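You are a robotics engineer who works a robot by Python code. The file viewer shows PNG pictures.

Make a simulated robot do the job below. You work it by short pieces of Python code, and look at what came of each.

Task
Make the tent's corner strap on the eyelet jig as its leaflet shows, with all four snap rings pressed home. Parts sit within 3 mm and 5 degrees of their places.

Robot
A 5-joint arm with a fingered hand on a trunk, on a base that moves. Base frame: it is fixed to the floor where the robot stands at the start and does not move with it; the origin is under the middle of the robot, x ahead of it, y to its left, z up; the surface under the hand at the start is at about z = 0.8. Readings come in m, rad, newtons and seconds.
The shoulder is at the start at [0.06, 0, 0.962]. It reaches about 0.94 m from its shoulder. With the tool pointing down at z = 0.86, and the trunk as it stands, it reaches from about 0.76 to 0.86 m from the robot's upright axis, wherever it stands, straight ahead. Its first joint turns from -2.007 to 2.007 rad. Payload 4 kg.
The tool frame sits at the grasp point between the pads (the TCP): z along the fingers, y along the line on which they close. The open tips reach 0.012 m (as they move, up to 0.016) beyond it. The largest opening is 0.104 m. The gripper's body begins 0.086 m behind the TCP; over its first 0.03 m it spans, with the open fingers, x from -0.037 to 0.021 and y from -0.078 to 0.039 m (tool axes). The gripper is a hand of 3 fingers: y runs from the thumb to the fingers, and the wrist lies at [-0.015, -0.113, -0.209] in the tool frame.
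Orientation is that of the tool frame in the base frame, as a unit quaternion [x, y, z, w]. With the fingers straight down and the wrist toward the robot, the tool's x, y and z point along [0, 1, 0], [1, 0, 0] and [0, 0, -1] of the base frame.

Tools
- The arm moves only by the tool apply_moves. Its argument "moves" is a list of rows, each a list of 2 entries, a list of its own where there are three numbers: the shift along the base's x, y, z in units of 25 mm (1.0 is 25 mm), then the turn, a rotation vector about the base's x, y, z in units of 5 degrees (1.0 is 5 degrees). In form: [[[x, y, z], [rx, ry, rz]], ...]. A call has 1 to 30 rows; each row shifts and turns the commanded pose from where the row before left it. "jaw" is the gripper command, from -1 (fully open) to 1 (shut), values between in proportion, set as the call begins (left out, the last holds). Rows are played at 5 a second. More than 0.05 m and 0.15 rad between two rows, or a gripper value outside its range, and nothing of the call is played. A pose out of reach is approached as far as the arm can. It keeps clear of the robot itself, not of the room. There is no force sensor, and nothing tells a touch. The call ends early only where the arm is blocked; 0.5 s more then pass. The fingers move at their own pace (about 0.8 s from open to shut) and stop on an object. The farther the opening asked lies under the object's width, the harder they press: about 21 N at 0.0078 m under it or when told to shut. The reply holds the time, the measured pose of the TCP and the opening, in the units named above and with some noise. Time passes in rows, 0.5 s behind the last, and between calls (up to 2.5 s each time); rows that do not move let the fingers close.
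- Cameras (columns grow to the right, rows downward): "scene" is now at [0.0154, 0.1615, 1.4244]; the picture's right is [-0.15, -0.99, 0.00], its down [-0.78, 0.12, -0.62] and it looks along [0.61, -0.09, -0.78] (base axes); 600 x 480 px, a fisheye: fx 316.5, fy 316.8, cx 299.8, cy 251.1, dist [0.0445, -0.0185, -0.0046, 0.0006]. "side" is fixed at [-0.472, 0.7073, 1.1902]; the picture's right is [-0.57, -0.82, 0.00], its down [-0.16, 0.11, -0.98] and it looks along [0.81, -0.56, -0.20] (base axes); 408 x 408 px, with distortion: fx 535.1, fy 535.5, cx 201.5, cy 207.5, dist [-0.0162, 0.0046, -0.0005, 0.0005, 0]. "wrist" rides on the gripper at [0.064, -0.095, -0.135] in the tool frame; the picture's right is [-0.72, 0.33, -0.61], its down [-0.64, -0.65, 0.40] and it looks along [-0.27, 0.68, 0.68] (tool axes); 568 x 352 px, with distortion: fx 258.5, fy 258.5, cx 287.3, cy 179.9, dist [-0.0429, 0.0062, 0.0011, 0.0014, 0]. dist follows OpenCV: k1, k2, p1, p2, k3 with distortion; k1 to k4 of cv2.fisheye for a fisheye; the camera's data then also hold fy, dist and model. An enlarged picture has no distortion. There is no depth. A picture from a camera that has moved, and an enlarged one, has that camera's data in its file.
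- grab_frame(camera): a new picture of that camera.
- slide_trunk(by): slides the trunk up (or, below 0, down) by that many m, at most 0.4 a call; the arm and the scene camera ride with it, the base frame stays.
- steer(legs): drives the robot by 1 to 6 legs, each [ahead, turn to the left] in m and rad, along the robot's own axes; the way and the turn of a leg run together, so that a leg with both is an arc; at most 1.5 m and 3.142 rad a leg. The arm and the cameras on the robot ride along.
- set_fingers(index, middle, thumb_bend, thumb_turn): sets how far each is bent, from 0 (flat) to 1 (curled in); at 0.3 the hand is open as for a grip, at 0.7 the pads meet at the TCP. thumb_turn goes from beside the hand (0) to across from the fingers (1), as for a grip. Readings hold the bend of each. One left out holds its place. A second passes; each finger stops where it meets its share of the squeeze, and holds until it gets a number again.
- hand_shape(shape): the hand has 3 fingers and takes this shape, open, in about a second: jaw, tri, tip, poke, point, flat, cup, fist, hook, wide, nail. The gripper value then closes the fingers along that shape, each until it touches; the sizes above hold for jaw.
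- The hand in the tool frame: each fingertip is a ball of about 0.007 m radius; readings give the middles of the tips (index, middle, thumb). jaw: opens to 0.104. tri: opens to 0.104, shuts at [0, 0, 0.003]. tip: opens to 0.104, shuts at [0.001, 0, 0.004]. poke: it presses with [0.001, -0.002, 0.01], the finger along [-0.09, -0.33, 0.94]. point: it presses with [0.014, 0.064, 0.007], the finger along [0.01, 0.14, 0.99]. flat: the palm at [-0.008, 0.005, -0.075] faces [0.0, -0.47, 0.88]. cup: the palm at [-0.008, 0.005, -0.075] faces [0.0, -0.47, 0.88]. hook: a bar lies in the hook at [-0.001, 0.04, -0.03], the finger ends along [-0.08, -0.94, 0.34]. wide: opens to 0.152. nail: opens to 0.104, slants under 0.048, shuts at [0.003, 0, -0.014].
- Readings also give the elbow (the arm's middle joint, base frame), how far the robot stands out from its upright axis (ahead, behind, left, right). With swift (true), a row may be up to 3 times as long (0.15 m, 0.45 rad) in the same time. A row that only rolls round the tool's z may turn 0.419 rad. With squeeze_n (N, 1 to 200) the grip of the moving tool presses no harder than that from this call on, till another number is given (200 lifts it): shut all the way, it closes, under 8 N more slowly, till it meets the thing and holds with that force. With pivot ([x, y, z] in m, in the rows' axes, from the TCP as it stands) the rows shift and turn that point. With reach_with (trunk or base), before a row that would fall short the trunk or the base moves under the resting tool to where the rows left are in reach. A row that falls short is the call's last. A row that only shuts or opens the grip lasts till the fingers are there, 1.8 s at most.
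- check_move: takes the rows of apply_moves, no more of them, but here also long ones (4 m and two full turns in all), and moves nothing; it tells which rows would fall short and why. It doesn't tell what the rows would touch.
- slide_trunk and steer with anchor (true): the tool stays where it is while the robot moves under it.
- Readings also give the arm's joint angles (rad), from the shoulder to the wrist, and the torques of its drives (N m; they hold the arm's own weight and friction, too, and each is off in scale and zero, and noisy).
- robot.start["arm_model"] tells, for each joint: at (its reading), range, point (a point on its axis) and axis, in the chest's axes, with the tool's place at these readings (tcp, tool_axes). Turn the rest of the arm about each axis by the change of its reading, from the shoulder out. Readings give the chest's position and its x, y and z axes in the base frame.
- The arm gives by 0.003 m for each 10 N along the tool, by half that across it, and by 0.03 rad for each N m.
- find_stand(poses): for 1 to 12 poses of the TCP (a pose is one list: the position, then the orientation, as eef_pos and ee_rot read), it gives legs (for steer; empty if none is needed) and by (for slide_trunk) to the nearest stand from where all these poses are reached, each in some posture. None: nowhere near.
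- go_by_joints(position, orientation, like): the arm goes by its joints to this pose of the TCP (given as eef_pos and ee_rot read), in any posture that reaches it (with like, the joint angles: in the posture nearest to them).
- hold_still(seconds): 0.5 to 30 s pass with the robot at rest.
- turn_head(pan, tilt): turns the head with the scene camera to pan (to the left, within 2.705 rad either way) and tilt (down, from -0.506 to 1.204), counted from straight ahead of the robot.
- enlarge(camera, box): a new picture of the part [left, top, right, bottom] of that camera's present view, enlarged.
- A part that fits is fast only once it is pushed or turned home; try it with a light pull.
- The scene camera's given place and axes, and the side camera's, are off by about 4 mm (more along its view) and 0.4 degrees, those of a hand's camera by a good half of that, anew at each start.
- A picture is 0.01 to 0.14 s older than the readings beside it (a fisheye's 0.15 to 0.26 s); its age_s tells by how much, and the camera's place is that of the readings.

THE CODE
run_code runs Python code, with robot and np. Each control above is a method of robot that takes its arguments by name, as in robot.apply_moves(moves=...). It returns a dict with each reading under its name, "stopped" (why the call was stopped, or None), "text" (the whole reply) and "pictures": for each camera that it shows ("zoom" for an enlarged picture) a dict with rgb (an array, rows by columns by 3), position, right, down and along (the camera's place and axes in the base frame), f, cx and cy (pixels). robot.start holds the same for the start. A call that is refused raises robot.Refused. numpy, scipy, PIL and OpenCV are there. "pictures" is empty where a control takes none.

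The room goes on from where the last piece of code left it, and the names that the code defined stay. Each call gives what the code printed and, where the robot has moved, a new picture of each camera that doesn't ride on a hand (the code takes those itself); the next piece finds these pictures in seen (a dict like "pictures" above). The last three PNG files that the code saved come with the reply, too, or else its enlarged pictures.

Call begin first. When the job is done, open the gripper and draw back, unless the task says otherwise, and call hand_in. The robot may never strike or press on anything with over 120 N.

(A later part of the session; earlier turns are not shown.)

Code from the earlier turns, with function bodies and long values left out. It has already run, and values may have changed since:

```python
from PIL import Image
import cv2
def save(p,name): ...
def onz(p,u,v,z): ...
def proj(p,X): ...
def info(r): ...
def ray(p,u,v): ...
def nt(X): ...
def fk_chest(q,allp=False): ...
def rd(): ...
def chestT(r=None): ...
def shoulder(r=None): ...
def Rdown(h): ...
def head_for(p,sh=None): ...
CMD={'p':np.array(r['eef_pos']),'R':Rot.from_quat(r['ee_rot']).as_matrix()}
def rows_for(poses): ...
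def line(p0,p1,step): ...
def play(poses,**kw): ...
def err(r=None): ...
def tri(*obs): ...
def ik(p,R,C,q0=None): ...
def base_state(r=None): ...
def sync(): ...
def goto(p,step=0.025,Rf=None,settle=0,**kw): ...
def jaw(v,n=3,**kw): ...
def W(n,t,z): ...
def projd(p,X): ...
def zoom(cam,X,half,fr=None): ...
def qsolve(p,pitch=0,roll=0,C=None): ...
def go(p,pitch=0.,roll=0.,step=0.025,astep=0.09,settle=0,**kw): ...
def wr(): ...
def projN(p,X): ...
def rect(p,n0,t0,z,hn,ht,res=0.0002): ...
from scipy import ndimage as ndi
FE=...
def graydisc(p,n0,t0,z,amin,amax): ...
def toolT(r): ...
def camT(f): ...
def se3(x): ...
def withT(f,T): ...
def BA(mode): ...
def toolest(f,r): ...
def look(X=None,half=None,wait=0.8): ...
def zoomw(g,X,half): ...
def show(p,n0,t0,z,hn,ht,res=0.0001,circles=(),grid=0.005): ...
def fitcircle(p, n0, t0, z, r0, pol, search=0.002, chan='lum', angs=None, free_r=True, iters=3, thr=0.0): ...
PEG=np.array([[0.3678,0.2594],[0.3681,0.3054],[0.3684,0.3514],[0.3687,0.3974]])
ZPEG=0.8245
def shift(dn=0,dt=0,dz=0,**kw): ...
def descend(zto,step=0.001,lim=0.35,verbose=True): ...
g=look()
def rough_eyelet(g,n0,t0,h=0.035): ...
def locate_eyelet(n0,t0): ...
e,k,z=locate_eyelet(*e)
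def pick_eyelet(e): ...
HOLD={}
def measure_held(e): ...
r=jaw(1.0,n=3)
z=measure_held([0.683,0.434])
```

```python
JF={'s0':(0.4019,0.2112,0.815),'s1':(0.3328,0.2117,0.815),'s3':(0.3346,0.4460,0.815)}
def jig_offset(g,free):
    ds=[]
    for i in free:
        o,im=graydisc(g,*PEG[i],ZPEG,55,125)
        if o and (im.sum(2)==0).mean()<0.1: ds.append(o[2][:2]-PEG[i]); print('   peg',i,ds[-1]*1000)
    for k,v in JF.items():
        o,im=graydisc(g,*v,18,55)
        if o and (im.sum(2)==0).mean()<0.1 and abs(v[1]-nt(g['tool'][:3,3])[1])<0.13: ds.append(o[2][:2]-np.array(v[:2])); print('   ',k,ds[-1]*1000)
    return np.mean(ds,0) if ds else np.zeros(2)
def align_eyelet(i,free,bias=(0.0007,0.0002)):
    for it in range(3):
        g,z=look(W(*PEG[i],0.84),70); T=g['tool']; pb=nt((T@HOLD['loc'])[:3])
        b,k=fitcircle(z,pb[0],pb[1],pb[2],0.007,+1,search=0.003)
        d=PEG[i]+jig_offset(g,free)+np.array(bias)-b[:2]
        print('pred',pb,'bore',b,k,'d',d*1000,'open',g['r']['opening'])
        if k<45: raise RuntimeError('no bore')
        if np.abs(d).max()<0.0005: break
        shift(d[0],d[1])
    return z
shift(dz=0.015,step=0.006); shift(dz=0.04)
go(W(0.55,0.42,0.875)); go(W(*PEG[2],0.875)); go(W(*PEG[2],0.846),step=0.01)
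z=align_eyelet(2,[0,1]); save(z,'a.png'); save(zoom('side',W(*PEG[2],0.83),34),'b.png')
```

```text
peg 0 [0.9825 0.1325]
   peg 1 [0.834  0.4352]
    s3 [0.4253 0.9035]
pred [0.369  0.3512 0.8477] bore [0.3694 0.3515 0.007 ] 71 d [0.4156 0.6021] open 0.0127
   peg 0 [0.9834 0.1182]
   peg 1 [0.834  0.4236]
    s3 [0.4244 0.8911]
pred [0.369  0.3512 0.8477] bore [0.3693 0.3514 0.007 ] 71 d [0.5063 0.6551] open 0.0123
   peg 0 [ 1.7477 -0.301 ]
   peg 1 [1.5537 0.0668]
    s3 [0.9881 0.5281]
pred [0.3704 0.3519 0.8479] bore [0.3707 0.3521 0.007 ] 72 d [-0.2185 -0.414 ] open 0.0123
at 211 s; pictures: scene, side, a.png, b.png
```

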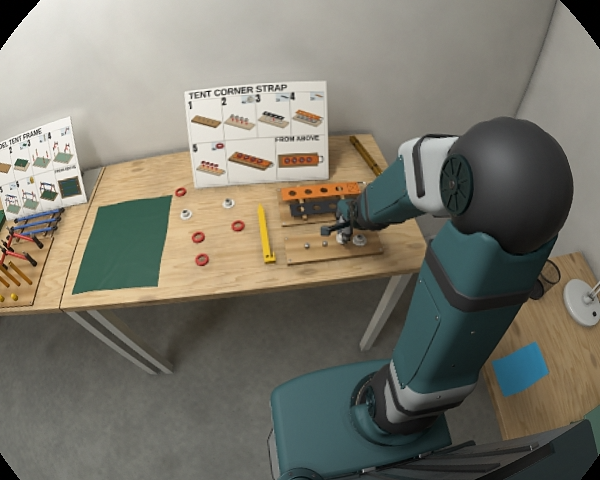

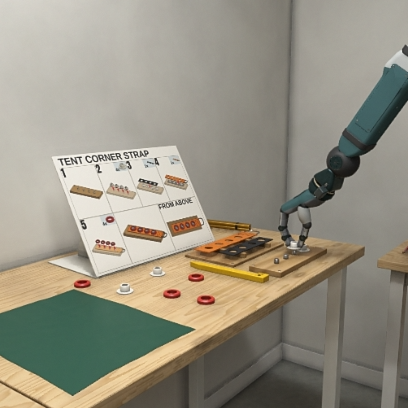

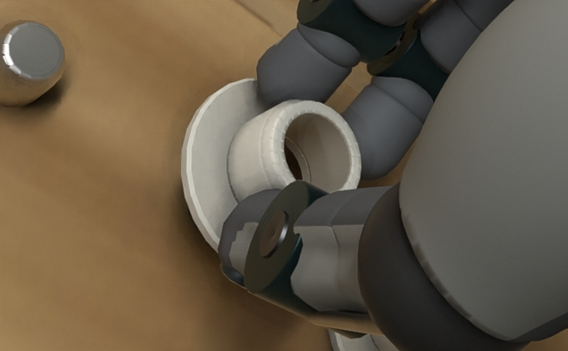

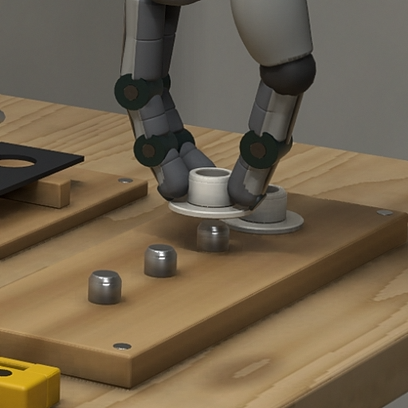

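```python
shift(dn=-0.0008,dt=-0.0002); shift(dz=0.841-CMD['p'][2])
hit=descend(0.8272,step=0.0015,lim=0.55)
g,z=look(W(*PEG[2],0.825),70); save(z,'b.png'); print(hit,nt(g['tool'][:3,3]),g['r']['joint torques'])
save(zoom('side',W(*PEG[2],0.83),34),'c.png')
```

```text
z 0.8395 [0.3678 0.3528 0.8387] [0. 0. 0. 0. 0.] 0.0123
  z 0.8380 [0.3688 0.3515 0.8377] [0.13 0.35 0.41 0.06 0.01] 0.0123
  z 0.8365 [0.3688 0.3517 0.8358] [-0.13  0.18  0.81  0.04  0.02] 0.0123
  z 0.8350 [0.3685 0.3524 0.8338] [-0.05  0.21  0.78  0.07  0.03] 0.0123
  z 0.8335 [0.3679 0.3527 0.833 ] [ 1.21  0.27  1.72  0.49 -0.07] 0.0122
  z 0.8320 [0.3677 0.3523 0.8325] [ 0.29  0.26  1.1   0.17 -0.05] 0.0122
  z 0.8305 [0.3682 0.3519 0.83  ] [ 0.11  0.04  0.63  0.15 -0.04] 0.0122
  z 0.8290 [0.3686 0.3518 0.8294] [ 0.1   0.07  1.16  0.26 -0.02] 0.0122
  z 0.8275 [0.3688 0.3523 0.8292] [ 1.11  0.99  2.66  0.67 -0.07] 0.0122
True [0.3681 0.352  0.8291] [0.79, -7.08, -0.05, -4.11, -0.05, 0.05, -0.13]
at 217 s; pictures: scene, side, b.png, c.png
```

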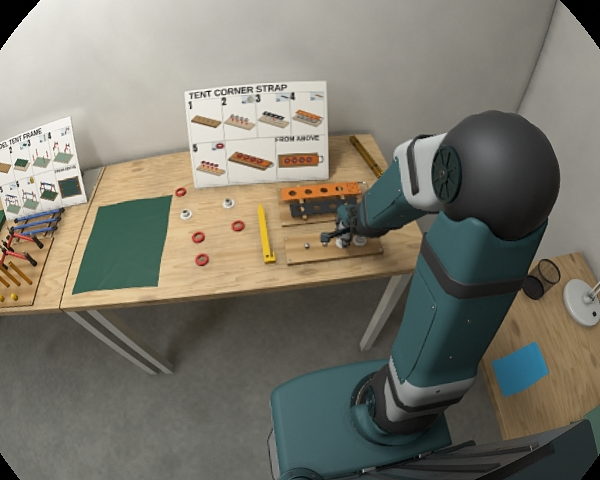

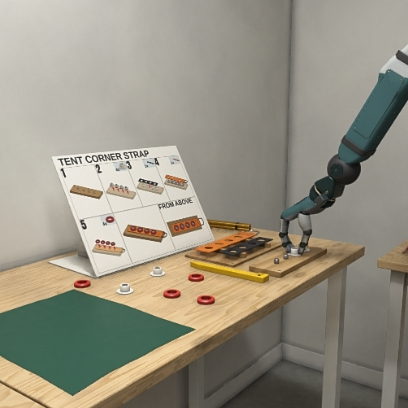

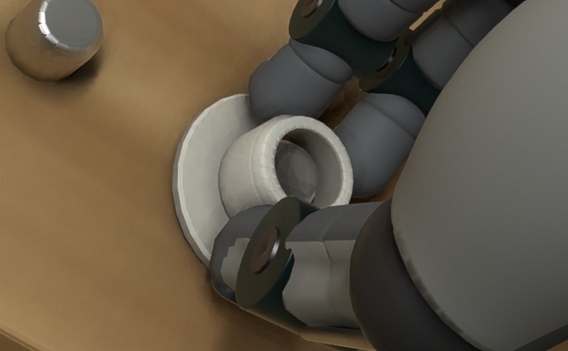

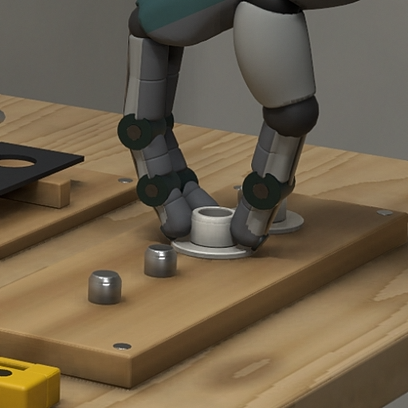

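```python
def release_up():
    shift(dz=0.0015); r=jaw(0.35,n=4)
    shift(dz=0.02,step=0.007); shift(dz=0.03)
release_up()
go(W(0.55,0.065,0.88))
g=look(); save(g,'a.png'); e=rough_eyelet(g,0.566,0.061); print(e)
r=go(W(e[0]-0.005,e[1]+0.002,0.862))
e,k,z=locate_eyelet(*e); assert k>60
def pick_eyelet(e):
    jaw(0.3,n=2)
    p=W(e[0],e[1],0); h=head_for(p); u=np.array([np.cos(h),np.sin(h),0]); p=p-0.001*u
    go(p+[0,0,0.835]); go(p+[0,0,0.820],step=0.005)
    g,z=look(W(e[0],e[1],0.81),60); c=nt(g['tool'][:3,3])
    b,k=fitcircle(z,e[0],e[1],0.8168,0.007,+1); print('bore',b,k,'tool',c,err())
    d=(b[:2]-c[:2])-0.001*nt(u)[:2] if k>50 else np.zeros(2)
    print('corr',d)
    if np.linalg.norm(d)>0.004: raise RuntimeError('far')
    shift(d[0],d[1],0.8155-c[2],step=0.003)
    r=jaw(1.0,n=1,squeeze_n=8); r=jaw(1.0,n=3)
    return measure_held(b)
z=pick_eyelet(e); save(z,'b.png')
```

```text
[0.5634 0.0574]
flange [0.566  0.0582 0.0179] 55 bore [0.5663 0.0582 0.0071] 90
bore [0.5655 0.0579 0.007 ] 90 tool [0.5639 0.0583 0.8187] (array([-2.0398,  0.2304, -1.5   ]), array([0.044 , 0.1099, 0.0672]))
corr [0.0006 0.0001]
0.0123 [[0.0087, 0.0134, 0.004], [-0.0088, 0.0141, 0.0035], [0.0, -0.0148, 0.0033]] [0.14, -17.31, -0.08, -8.03, -0.06, -0.56, -0.02]
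held [0.5664 0.0581 0.007 ] 62 tool [0.5642 0.0578 0.817 ]
{'z0': np.float64(0.8169835863949915), 'loc': array([-0.0011,  0.0019,  0.0002,  1.    ])}
at 234 s; pictures: scene, side, a.png, b.png
```

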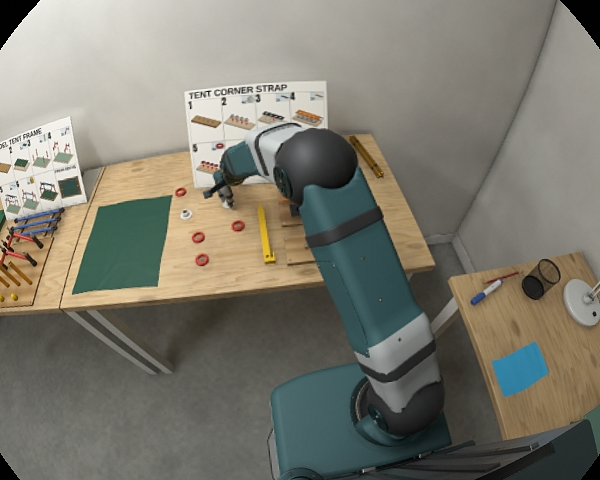

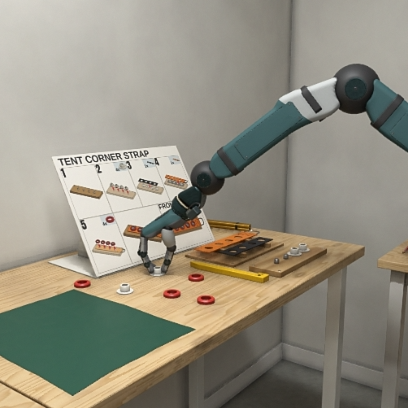

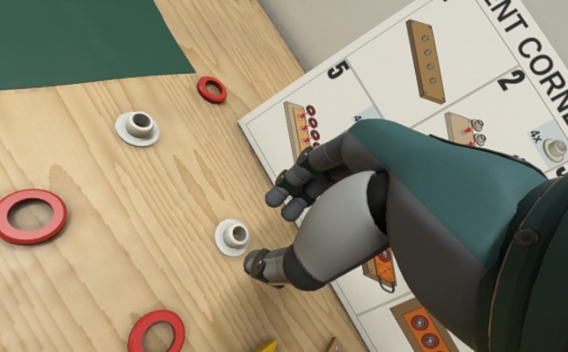

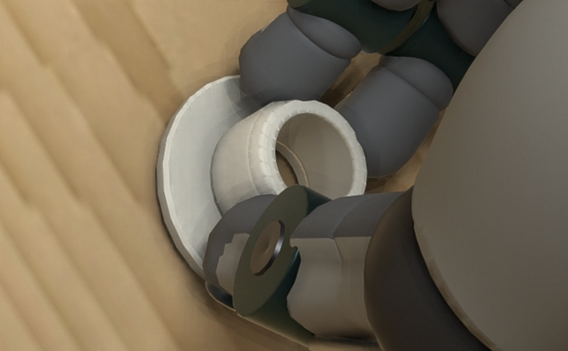

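```python
shift(dz=0.015,step=0.006); shift(dz=0.04)
go(W(*PEG[1],0.875)); go(W(*PEG[1],0.847),step=0.01)
z=align_eyelet(1,[0],bias=(0.0004,-0.0002)); save(z,'a.png'); save(zoom('side',W(*PEG[1],0.83),34),'b.png')
```

```text
peg 0 [0.0802 0.7335]
    s0 [-0.4429  0.9589]
    s1 [0.1068 0.8447]
pred [0.3676 0.3075 0.8455] bore [0.3673 0.3081 0.0071] 66 d [ 1.1484 -2.0747] open 0.0118
   peg 0 [ 0.5606 -0.0079]
    s0 [0.1602 0.0289]
    s1 [ 0.547  -0.0453]
pred [0.3692 0.3048 0.8454] bore [0.3689 0.3054 0.0071] 66 d [ 0.0121 -0.1931] open 0.0118
at 242 s; pictures: scene, side, a.png, b.png
```

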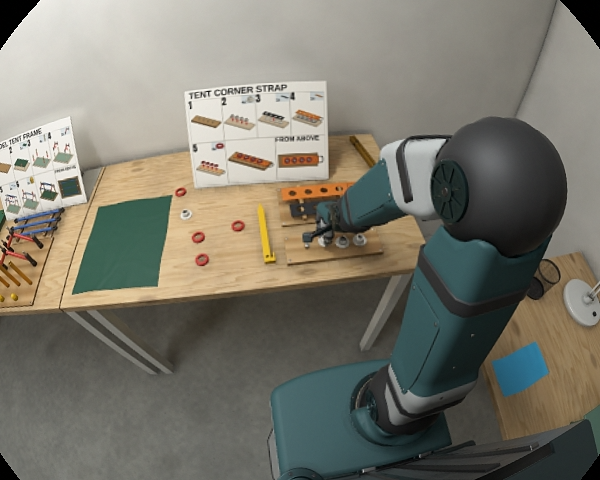

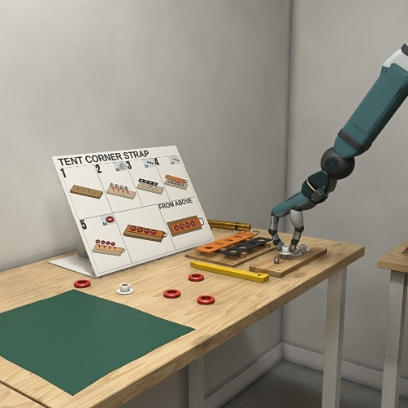

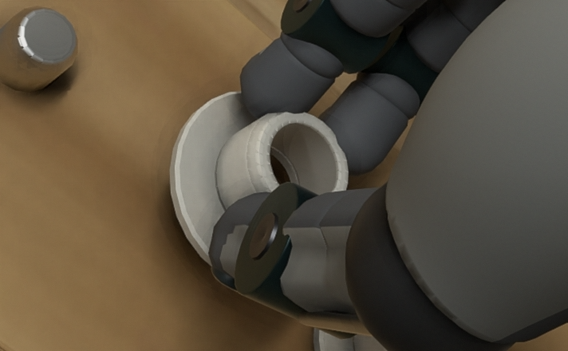

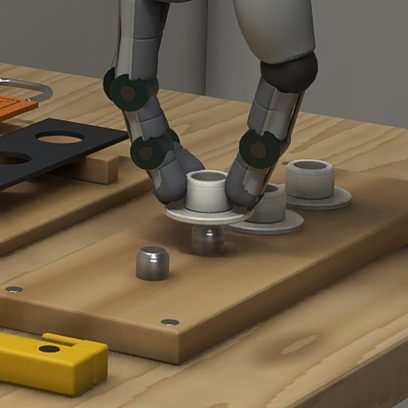

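```python
shift(dz=0.8415-CMD['p'][2])
hit=descend(0.828,step=0.0015,lim=0.55)
g,z=look(W(*PEG[1],0.825),70); save(z,'b.png'); print(hit,nt(g['tool'][:3,3]),g['r']['joint torques'])
save(zoom('side',W(*PEG[1],0.83),34),'c.png')
```

```text
z 0.8400 [0.3675 0.3035 0.8375] [0. 0. 0. 0. 0.] 0.0116
  z 0.8385 [0.3665 0.3041 0.8376] [-0.17 -0.14  0.3   0.02  0.03] 0.0116
  z 0.8370 [0.367  0.3038 0.835 ] [-0.2  -0.25  0.21 -0.05  0.03] 0.0116
  z 0.8355 [0.3672 0.3037 0.8333] [ 0.2  -0.19 -0.12  0.    0.01] 0.0116
  z 0.8340 [0.3672 0.3034 0.8328] [ 0.16 -0.36 -0.07 -0.01  0.02] 0.0116
  z 0.8325 [0.3674 0.3044 0.8318] [ 0.56 -1.03 -0.29 -0.09  0.03] 0.0116
  z 0.8310 [0.3689 0.3041 0.8306] [-0.04 -0.72  0.05  0.03  0.04] 0.0115
  z 0.8295 [0.3683 0.3042 0.8306] [ 0.05  0.15  0.74  0.27 -0.01] 0.0116
  z 0.8280 [0.3684 0.3042 0.8301] [-0.09  0.85  1.53  0.59 -0.01] 0.0117
True [0.3683 0.3039 0.83  ] [-0.24, -7.44, 0.33, -4.44, -0.05, -0.06, -0.03]
at 248 s; pictures: scene, side, b.png, c.png
```

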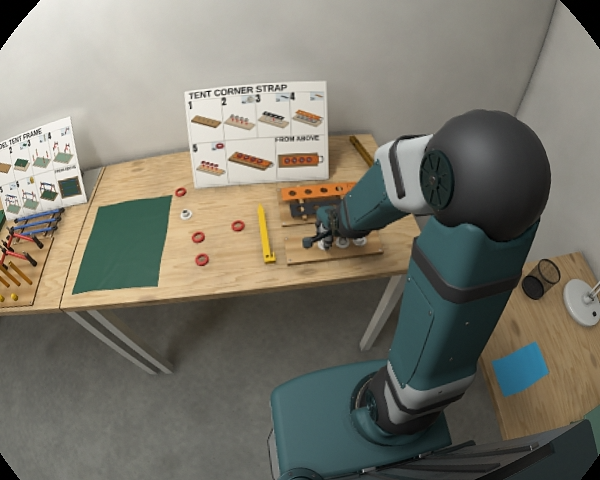

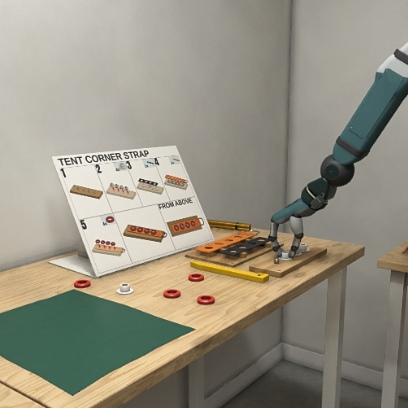

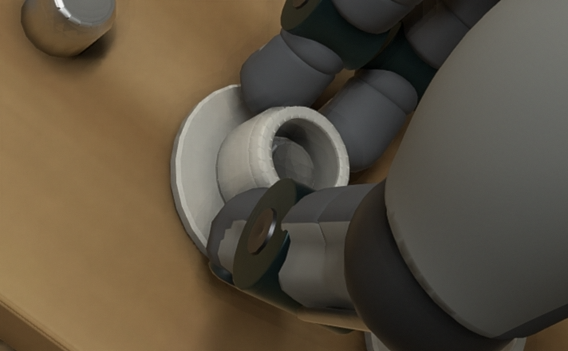

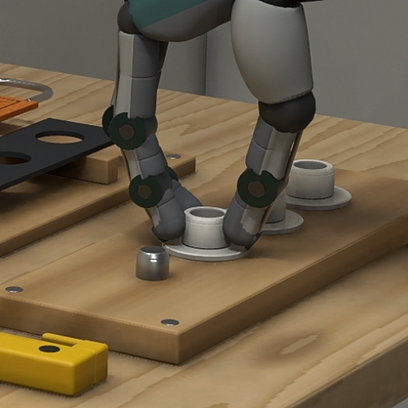

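```python
release_up()
go(W(0.53,-0.055,0.88))
g=look(); save(g,'a.png'); e=rough_eyelet(g,0.544,-0.066); print(e)
r=go(W(e[0]-0.004,e[1]+0.003,0.862))
e,k,z=locate_eyelet(*e); assert k>60
z=pick_eyelet(e); save(z,'b.png')
```

```text
[ 0.5404 -0.0704]
flange [ 0.5426 -0.07    0.0179] 66 bore [ 0.5429 -0.0701  0.0071] 90
bore [ 0.5432 -0.0699  0.007 ] 89 tool [ 0.5405 -0.0686  0.8182] (array([-1.0976, -0.7663, -1.6   ]), array([ 0.0339,  0.112 , -0.0869]))
corr [ 0.0019 -0.0008]
0.0125 [[0.0093, 0.0126, 0.0043], [-0.0093, 0.0133, 0.0046], [0.0004, -0.0146, 0.0031]] [-0.13, -18.48, 0.2, -8.45, -0.03, -0.57, -0.05]
held [ 0.543  -0.0693  0.007 ] 64 tool [ 0.5417 -0.0692  0.8157]
{'z0': np.float64(0.8156891599647988), 'loc': array([-0.0006,  0.0012, -0.0011,  1.    ])}
at 265 s; pictures: scene, side, a.png, b.png
```

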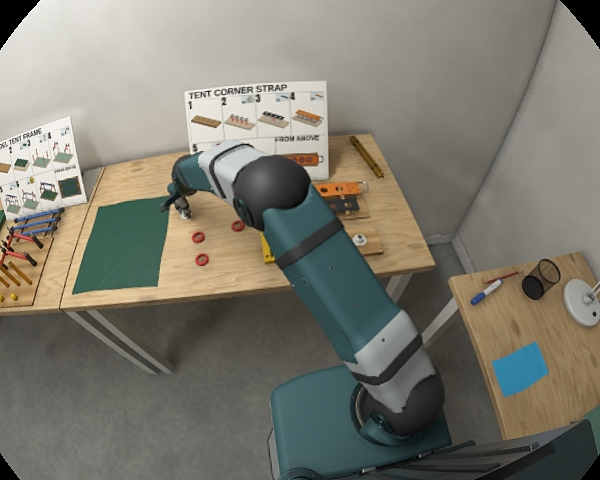

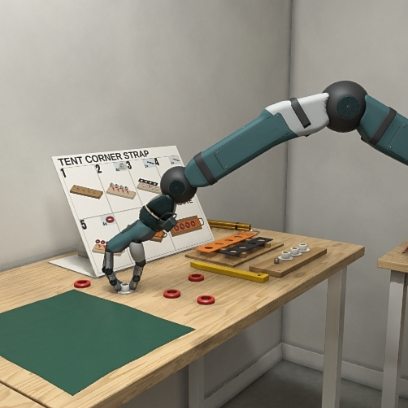

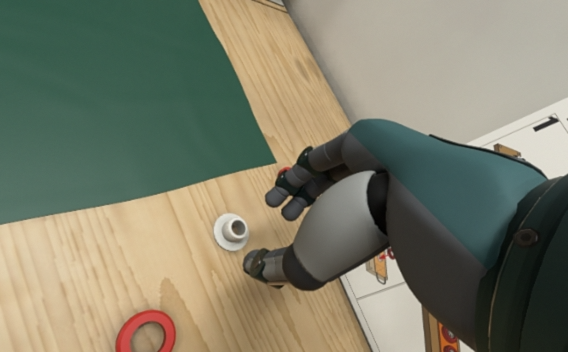

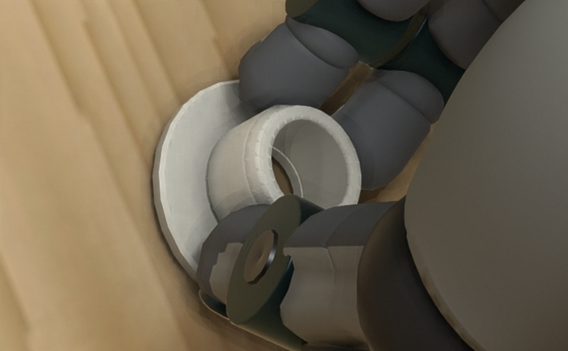

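```python
shift(dz=0.015,step=0.006); shift(dz=0.04)
go(W(*PEG[0],0.875)); go(W(*PEG[0],0.847),step=0.01)
z=align_eyelet(0,[],bias=(0.0006,-0.0001)); save(z,'a.png'); save(zoom('side',W(*PEG[0],0.83),34),'b.png')
```

```text
s0 [0.1178 0.3113]
    s1 [0.7485 0.2938]
pred [0.3684 0.261  0.8463] bore [0.3685 0.2611 0.007 ] 72 d [ 0.3645 -1.4944] open 0.0124
    s0 [ 0.8188 -0.8   ]
    s1 [ 1.0328 -0.808 ]
pred [0.3685 0.2579 0.8474] bore [0.3686 0.258  0.007 ] 72 d [0.7282 0.4518] open 0.0124
    s0 [ 0.8235 -0.7506]
    s1 [ 1.0152 -0.802 ]
pred [0.3685 0.2579 0.8474] bore [0.3686 0.258  0.007 ] 72 d [0.7122 0.4795] open 0.0124
at 275 s; pictures: scene, side, a.png, b.png
```

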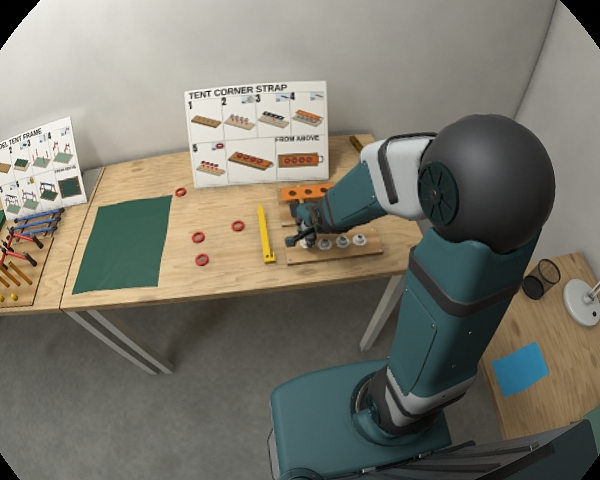

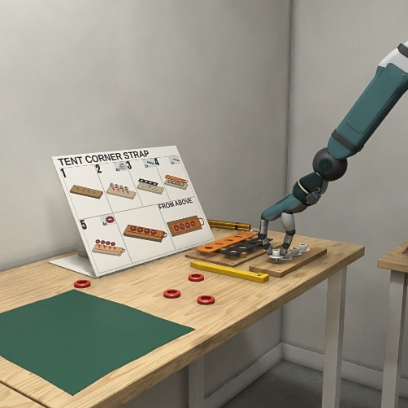

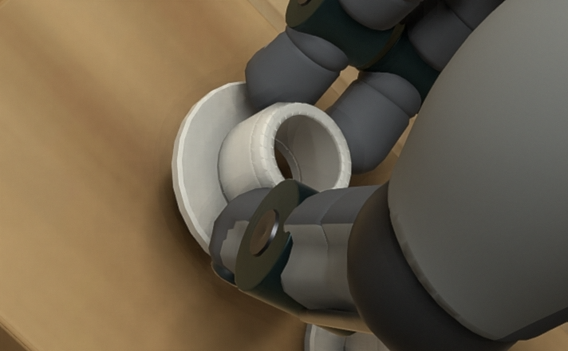

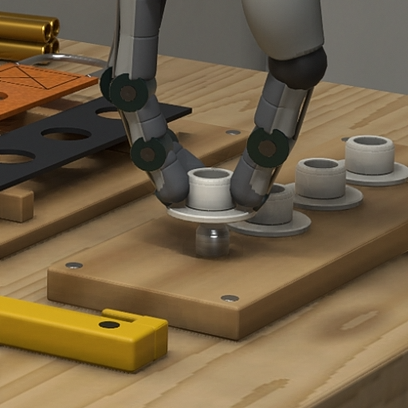

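```python
shift(dn=-0.0008,dt=-0.0003,dz=0.8415-CMD['p'][2])
hit=descend(0.828,step=0.0015,lim=0.55)
g,z=look(W(*PEG[0],0.825),70); save(z,'b.png'); print(hit,nt(g['tool'][:3,3]),g['r']['joint torques'])
save(zoom('side',W(*PEG[0],0.83),34),'c.png')
```

```text
z 0.8400 [0.3672 0.2591 0.8383] [0. 0. 0. 0. 0.] 0.0124
  z 0.8385 [0.368  0.258  0.8372] [-0.41  0.47 -0.18 -0.06  0.02] 0.013
  z 0.8370 [0.3687 0.259  0.8364] [-0.41  0.29  0.03 -0.03  0.02] 0.013
  z 0.8355 [0.3687 0.2592 0.8348] [-0.46 -0.11 -0.21 -0.08  0.01] 0.0132
  z 0.8340 [0.3682 0.2587 0.8326] [-0.61 -0.02  0.15 -0.07  0.02] 0.0132
  z 0.8325 [0.3682 0.2587 0.8313] [-0.25 -0.19 -0.03 -0.11  0.  ] 0.0127
  z 0.8310 [0.3694 0.2585 0.8296] [-0.24  0.    0.08 -0.08 -0.02] 0.0127
  z 0.8295 [0.3689 0.2593 0.8278] [-0.53  0.86  0.95  0.15 -0.01] 0.0127
  z 0.8280 [0.369  0.2593 0.8276] [-0.66  2.12  1.81  0.46  0.  ] 0.0127
False [0.368  0.2591 0.8276] [-0.37, -7.21, -0.1, -4.45, -0.06, -0.06, -0.09]
at 281 s; pictures: scene, side, b.png, c.png
```

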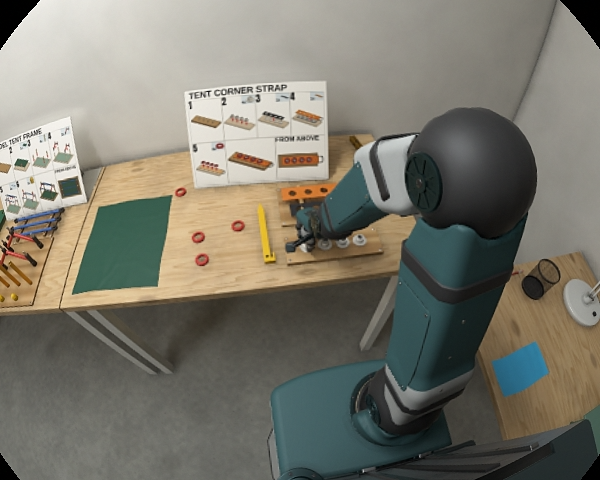

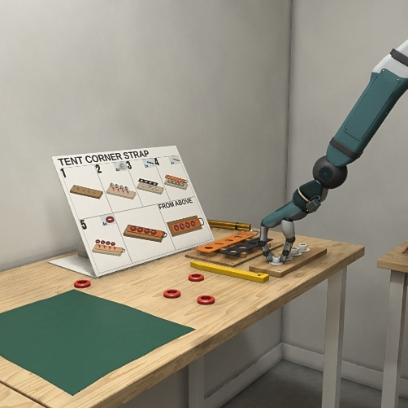

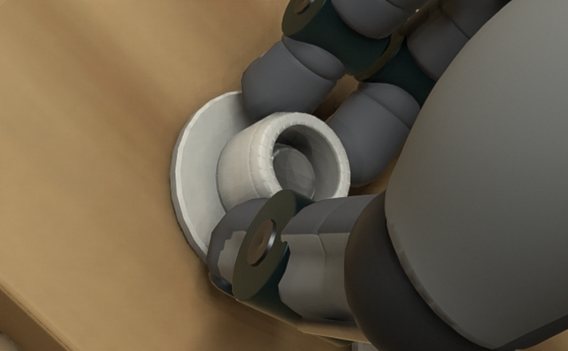

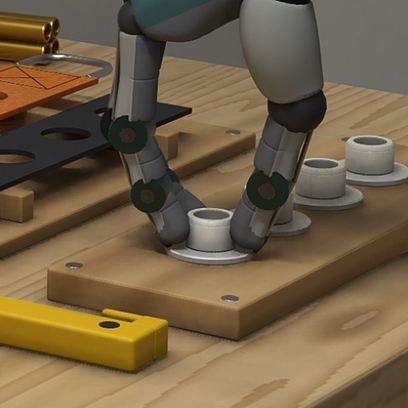

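```python
release_up()
V=[]
for (n_,t_,z_,pi_,ro_) in [(0.40,0.42,0.89,0,0.3),(0.50,0.44,0.88,0.1,0.3),(0.58,0.44,0.88,0.3,0.3),(0.50,0.36,0.88,0,0)]:
    go(W(n_,t_,z_),pi_,ro_); V.append(look())
ims=[rect(v,0.47,0.33,0.8205,0.13,0.15,0.0004)[0] for v in V]
Image.fromarray(np.vstack([np.hstack(ims[:2]),np.hstack(ims[2:])])).save('a.png')
SZ=zoom('side',W(0.50,0.27,0.815),34); save(SZ,'b.png')
save(zoom('side',W(0.368,0.32,0.815),34),'c.png')
```

```text
at 295 s; pictures: scene, side, a.png, b.png, c.png
```

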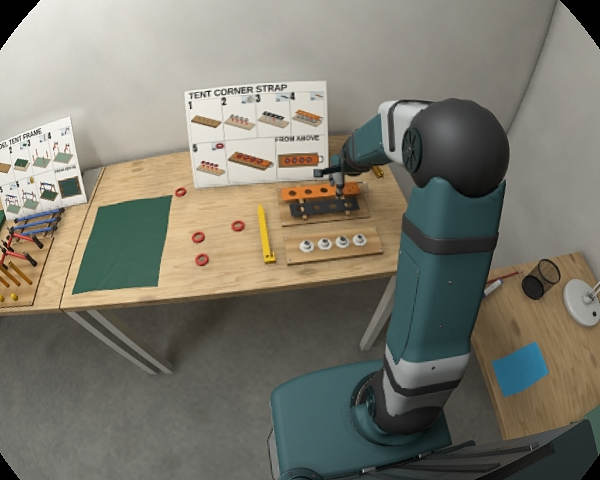

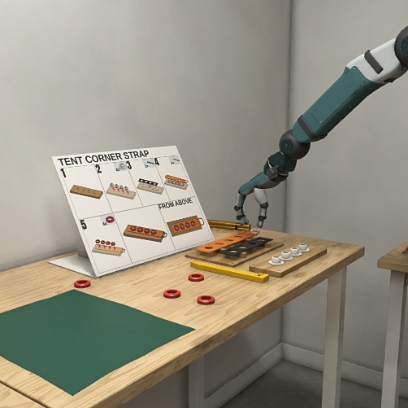

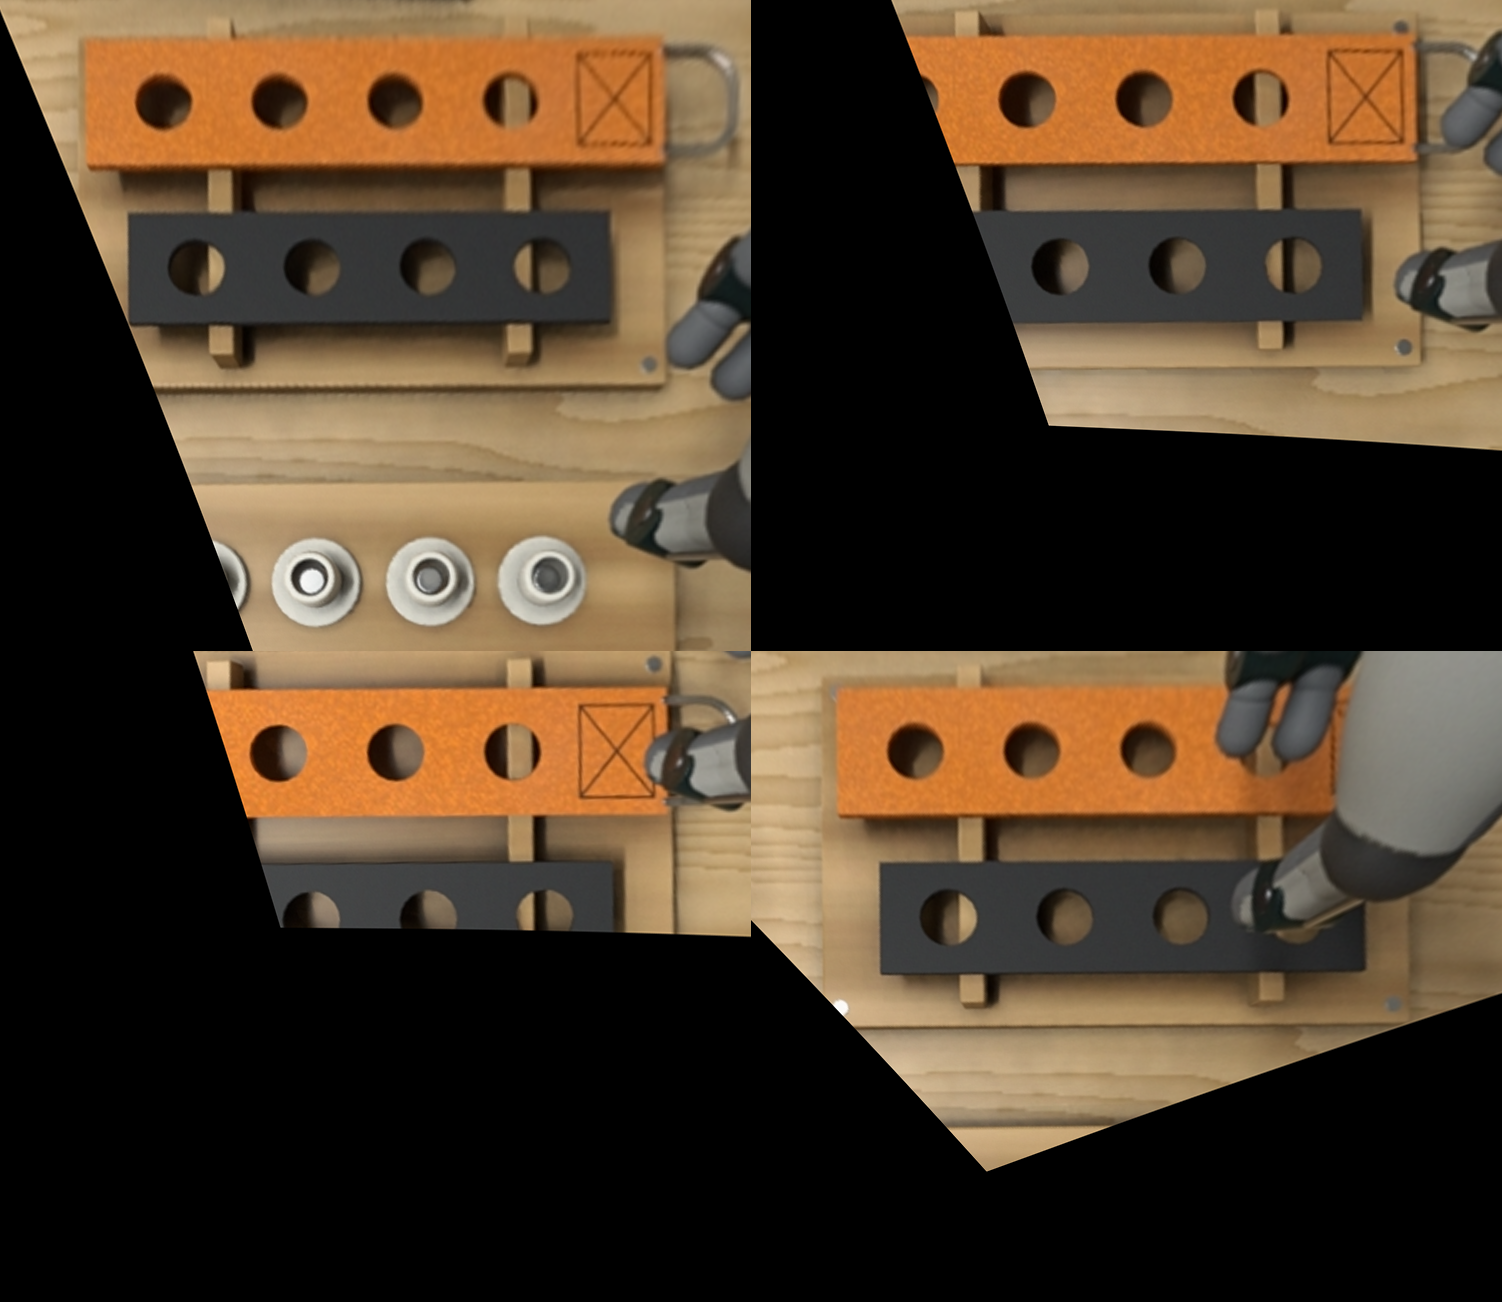

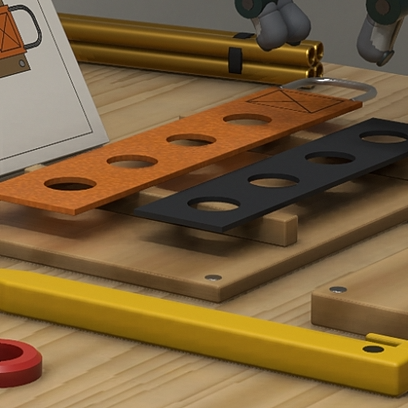

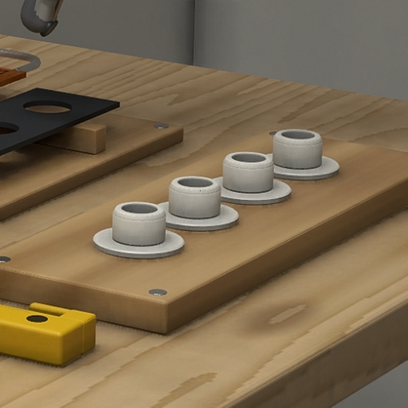

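```python
def fit_holes(g,centres,z,chan,pol,search=0.003,r0=0.0112,verbose=True):
    out=[]
    for c in centres:
        u=projN(g,W(c[0],c[1],z))[0]; H,Wd=g['rgb'].shape[:2]
        if not(10<u[0]<Wd-10 and 10<u[1]<H-10): out.append(None); continue
        try: x,k=fitcircle(g,c[0],c[1],z,r0,pol,chan=chan,search=search)
        except Exception as ex: out.append(None); continue
        if verbose: print('   hole',x,k)
        out.append(x if (k>40 and abs(x[2]-r0)<0.0007) else None)
    return out
for v in V:
    print('view'); fit_holes(v,[(0.493,0.2585+0.046*i) for i in range(4)],0.821,'sat',-1)
go(W(0.493,0.321,0.87)); jaw(0.04,n=3); go(W(0.4925,0.321,0.838),step=0.01)
g,z=look(W(0.493,0.31,0.82),110); print(g['r']['fingertips'],nt(g['tool'][:3,3]),err()); save(z,'a.png')
fit_holes(z,[(0.493,0.2585+0.046*i) for i in range(2)],0.821,'sat',-1)
save(zoom('side',W(0.493,0.32,0.825),34),'b.png')
```

```text
view
   hole [0.4924 0.2593 0.0113] 56
   hole [0.4922 0.3052 0.0109] 58
   hole [0.4924 0.3516 0.0108] 56
   hole [0.4926 0.3962 0.0115] 55
view
   hole [0.4932 0.3042 0.0112] 65
   hole [0.4936 0.351  0.0113] 82
   hole [0.4938 0.3968 0.0116] 57
view
view
   hole [0.4931 0.2596 0.0113] 61
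   hole [0.4933 0.3058 0.0111] 74
   hole [0.4935 0.3519 0.0112] 69
   hole [0.4971 0.3971 0.0147] 23
[[0.0083, 0.0322, 0.0041], [-0.0082, 0.0322, 0.0045], [0.0005, -0.0333, 0.003]] [0.4919 0.3195 0.8361] (array([-0.3561,  1.3074, -2.8   ]), array([-0.001 ,  0.0088,  0.2539]))
   hole [0.4943 0.2585 0.0113] 77
   hole [0.4938 0.3048 0.0107] 57
at 299 s; pictures: scene, side, a.png, b.png
```

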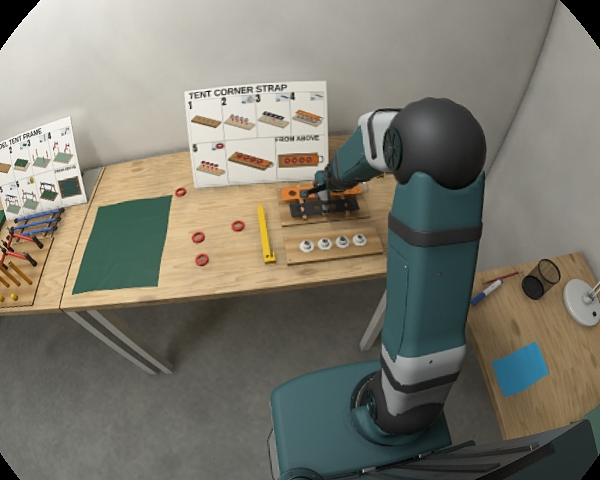

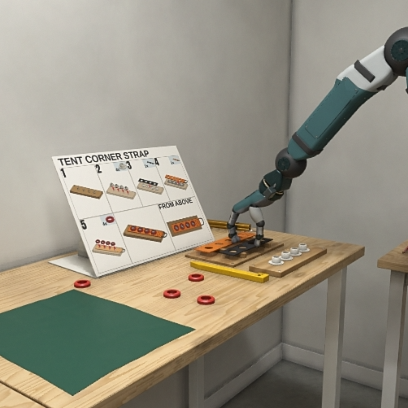

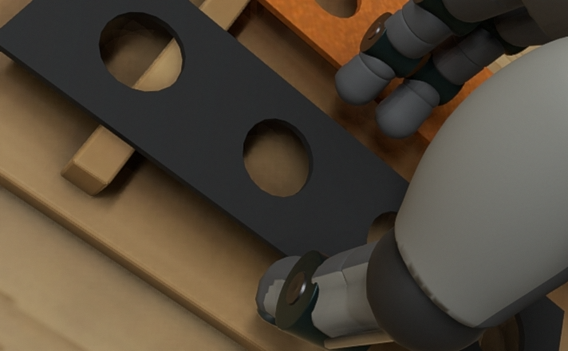

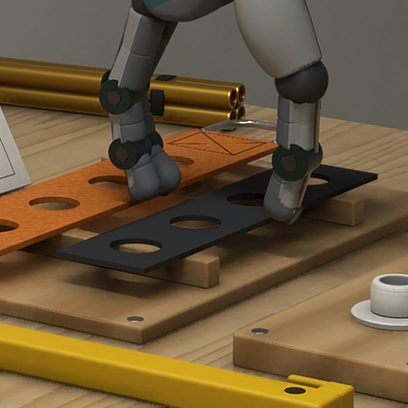

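```python
shift(dn=0.001,dz=-0.004)
hit=descend(0.823,step=0.002,lim=0.3)
g,z=look(W(0.493,0.31,0.82),90); print(hit,g['r']['fingertips'],nt(g['tool'][:3,3]),err()); save(z,'a.png')
save(zoom('side',W(0.493,0.32,0.825),34),'b.png')
```

```text
z 0.8320 [0.493  0.3206 0.8314] [0. 0. 0. 0. 0.] 0.0484
  z 0.8300 [0.4921 0.3212 0.8291] [-0.3   0.08 -0.22  0.01  0.05] 0.0484
  z 0.8280 [0.4933 0.3215 0.8286] [ 0.13  0.68  0.82  0.02 -0.01] 0.0484
  z 0.8260 [0.4932 0.3205 0.8266] [ 0.27  0.88  1.4   0.2  -0.01] 0.0491
  z 0.8240 [0.4944 0.3211 0.8228] [-0.34  0.8   0.4   0.28  0.05] 0.049
  z 0.8230 [0.4943 0.321  0.8229] [-0.09  0.17  0.07  0.15  0.04] 0.0497
False [[0.0083, 0.0322, 0.0041], [-0.0088, 0.0321, 0.0036], [0.0005, -0.0333, 0.003]] [0.4936 0.3207 0.8225] (array([ 0.5934,  0.6967, -0.4   ]), array([-0.0937,  0.076 ,  0.2538]))
at 304 s; pictures: scene, side, a.png, b.png
```

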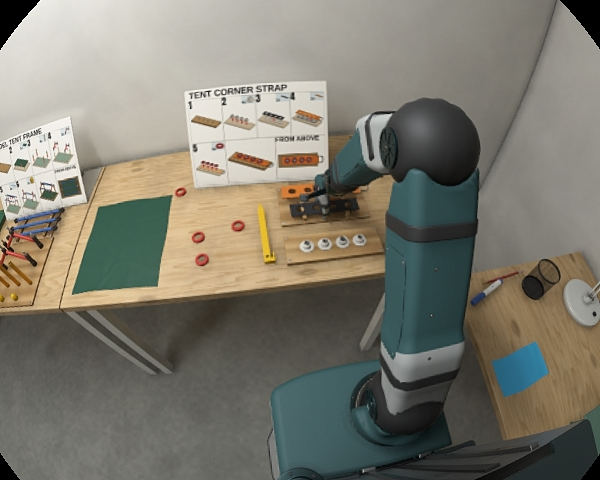

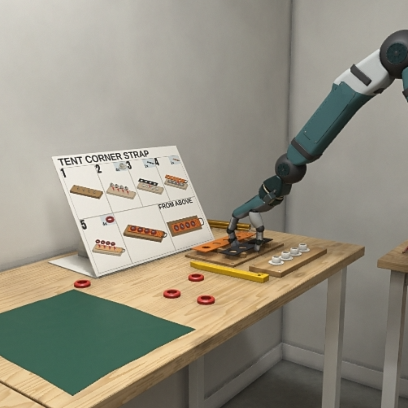

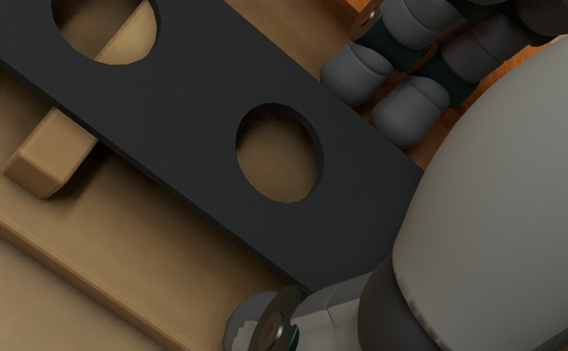

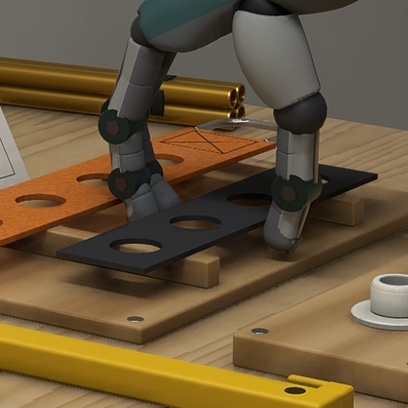

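```python
r=jaw(1.0,n=1,squeeze_n=8); r=jaw(1.0,n=3); print(r['opening'],r['fingertips'],r['joint torques'])
g,z=look(W(0.493,0.29,0.82),130); T=g['tool']; print(nt(T[:3,3]))
hs=fit_holes(z,[(0.4935,0.2585+0.046*i) for i in range(2)],0.821,'sat',-1)
HOLD={'z0':T[2,3],'ztop':0.821,'T':T}
save(z,'a.png'); save(zoom('side',W(0.493,0.32,0.825),40),'b.png')
shift(dz=0.008,step=0.003); shift(dz=0.02,step=0.008)
r=rd(); print(r['opening'],r['fingertips'])
save(zoom('side',W(0.493,0.32,0.835),40),'c.png')
```

```text
0.0178 [[0.008, 0.0113, 0.0023], [-0.0084, 0.0135, 0.0015], [0.0006, -0.0074, -0.0003]] [-0.5, -12.77, 0.36, -6.91, -0.06, -0.55, 0.02]
[0.4936 0.3207 0.8225]
   hole [0.4938 0.2571 0.0098] 30
   hole [0.4937 0.3045 0.0097] 28
0.0048 [[0.0073, 0.0068, 0.0033], [-0.0095, 0.0082, 0.0026], [0.0005, -0.0062, 0.0009]]
at 309 s; pictures: scene, side, a.png, b.png, c.png
```

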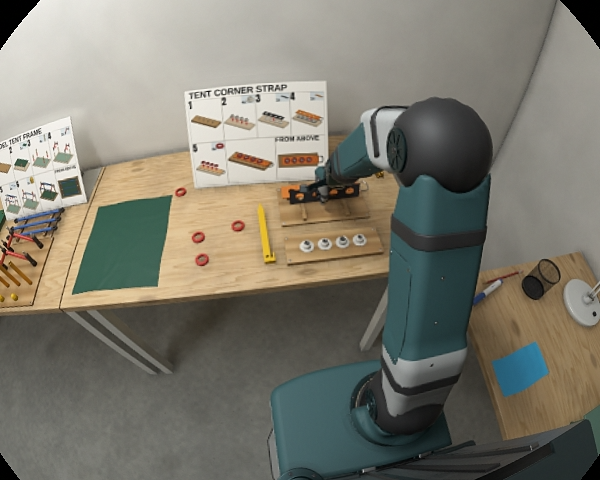

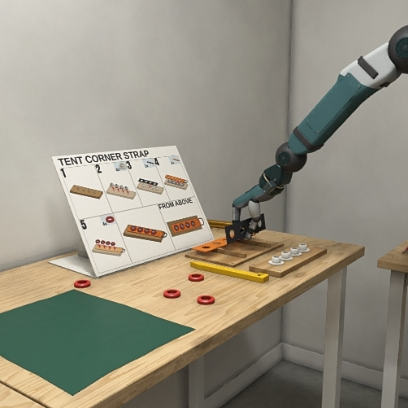

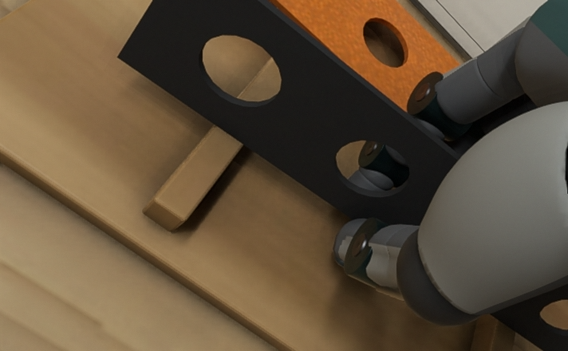

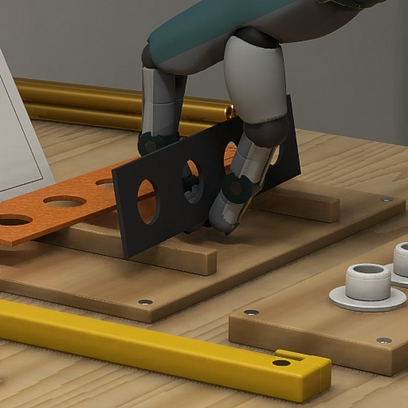

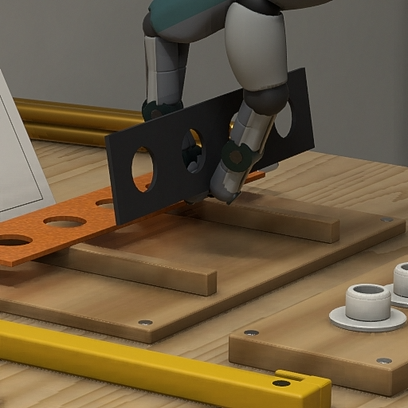

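```python
def big(p,s=2): return cv2.resize(np.ascontiguousarray(p['rgb']),None,fx=s,fy=s,interpolation=cv2.INTER_CUBIC)
def mark(im,p,X,s=2,rad=None,col=(0,255,0)):
    u=projN(p,X)[0]; c=(int(round((u[0]+0.5)*s-0.5)),int(round((u[1]+0.5)*s-0.5)))
    cv2.drawMarker(im,c,col,cv2.MARKER_CROSS,7,1)
    if rad:
        d=(np.array(X)-p['position'])@p['along']; cv2.circle(im,c,int(round(rad*p['f']/d*s)),col,1)
g=look(); r=g['r']; T=g['tool']; print(nt(T[:3,3]),r['fingertips'])
S_=zoom('side',W(0.47,0.29,0.835),40); im=big(S_,3)
for k,v in FE.items():
    if k in('s0','s1','s4'): mark(im,S_,W(*{'s0':JF['s0'],'s1':JF['s1'],'s4':(0.461,0.2105,0.808)}[k]),3)
for tip in r['fingertips']: mark(im,S_,(T@np.r_[tip,1])[:3],3,0.007,(255,0,0))
Image.fromarray(im).save('a.png'); save(g,'b.png')
```

```text
[0.4923 0.3211 0.8493] [[0.0073, 0.0068, 0.0033], [-0.0095, 0.0082, 0.0026], [0.0005, -0.0062, 0.0009]]
at 310 s; pictures: scene, side, a.png, b.png
```

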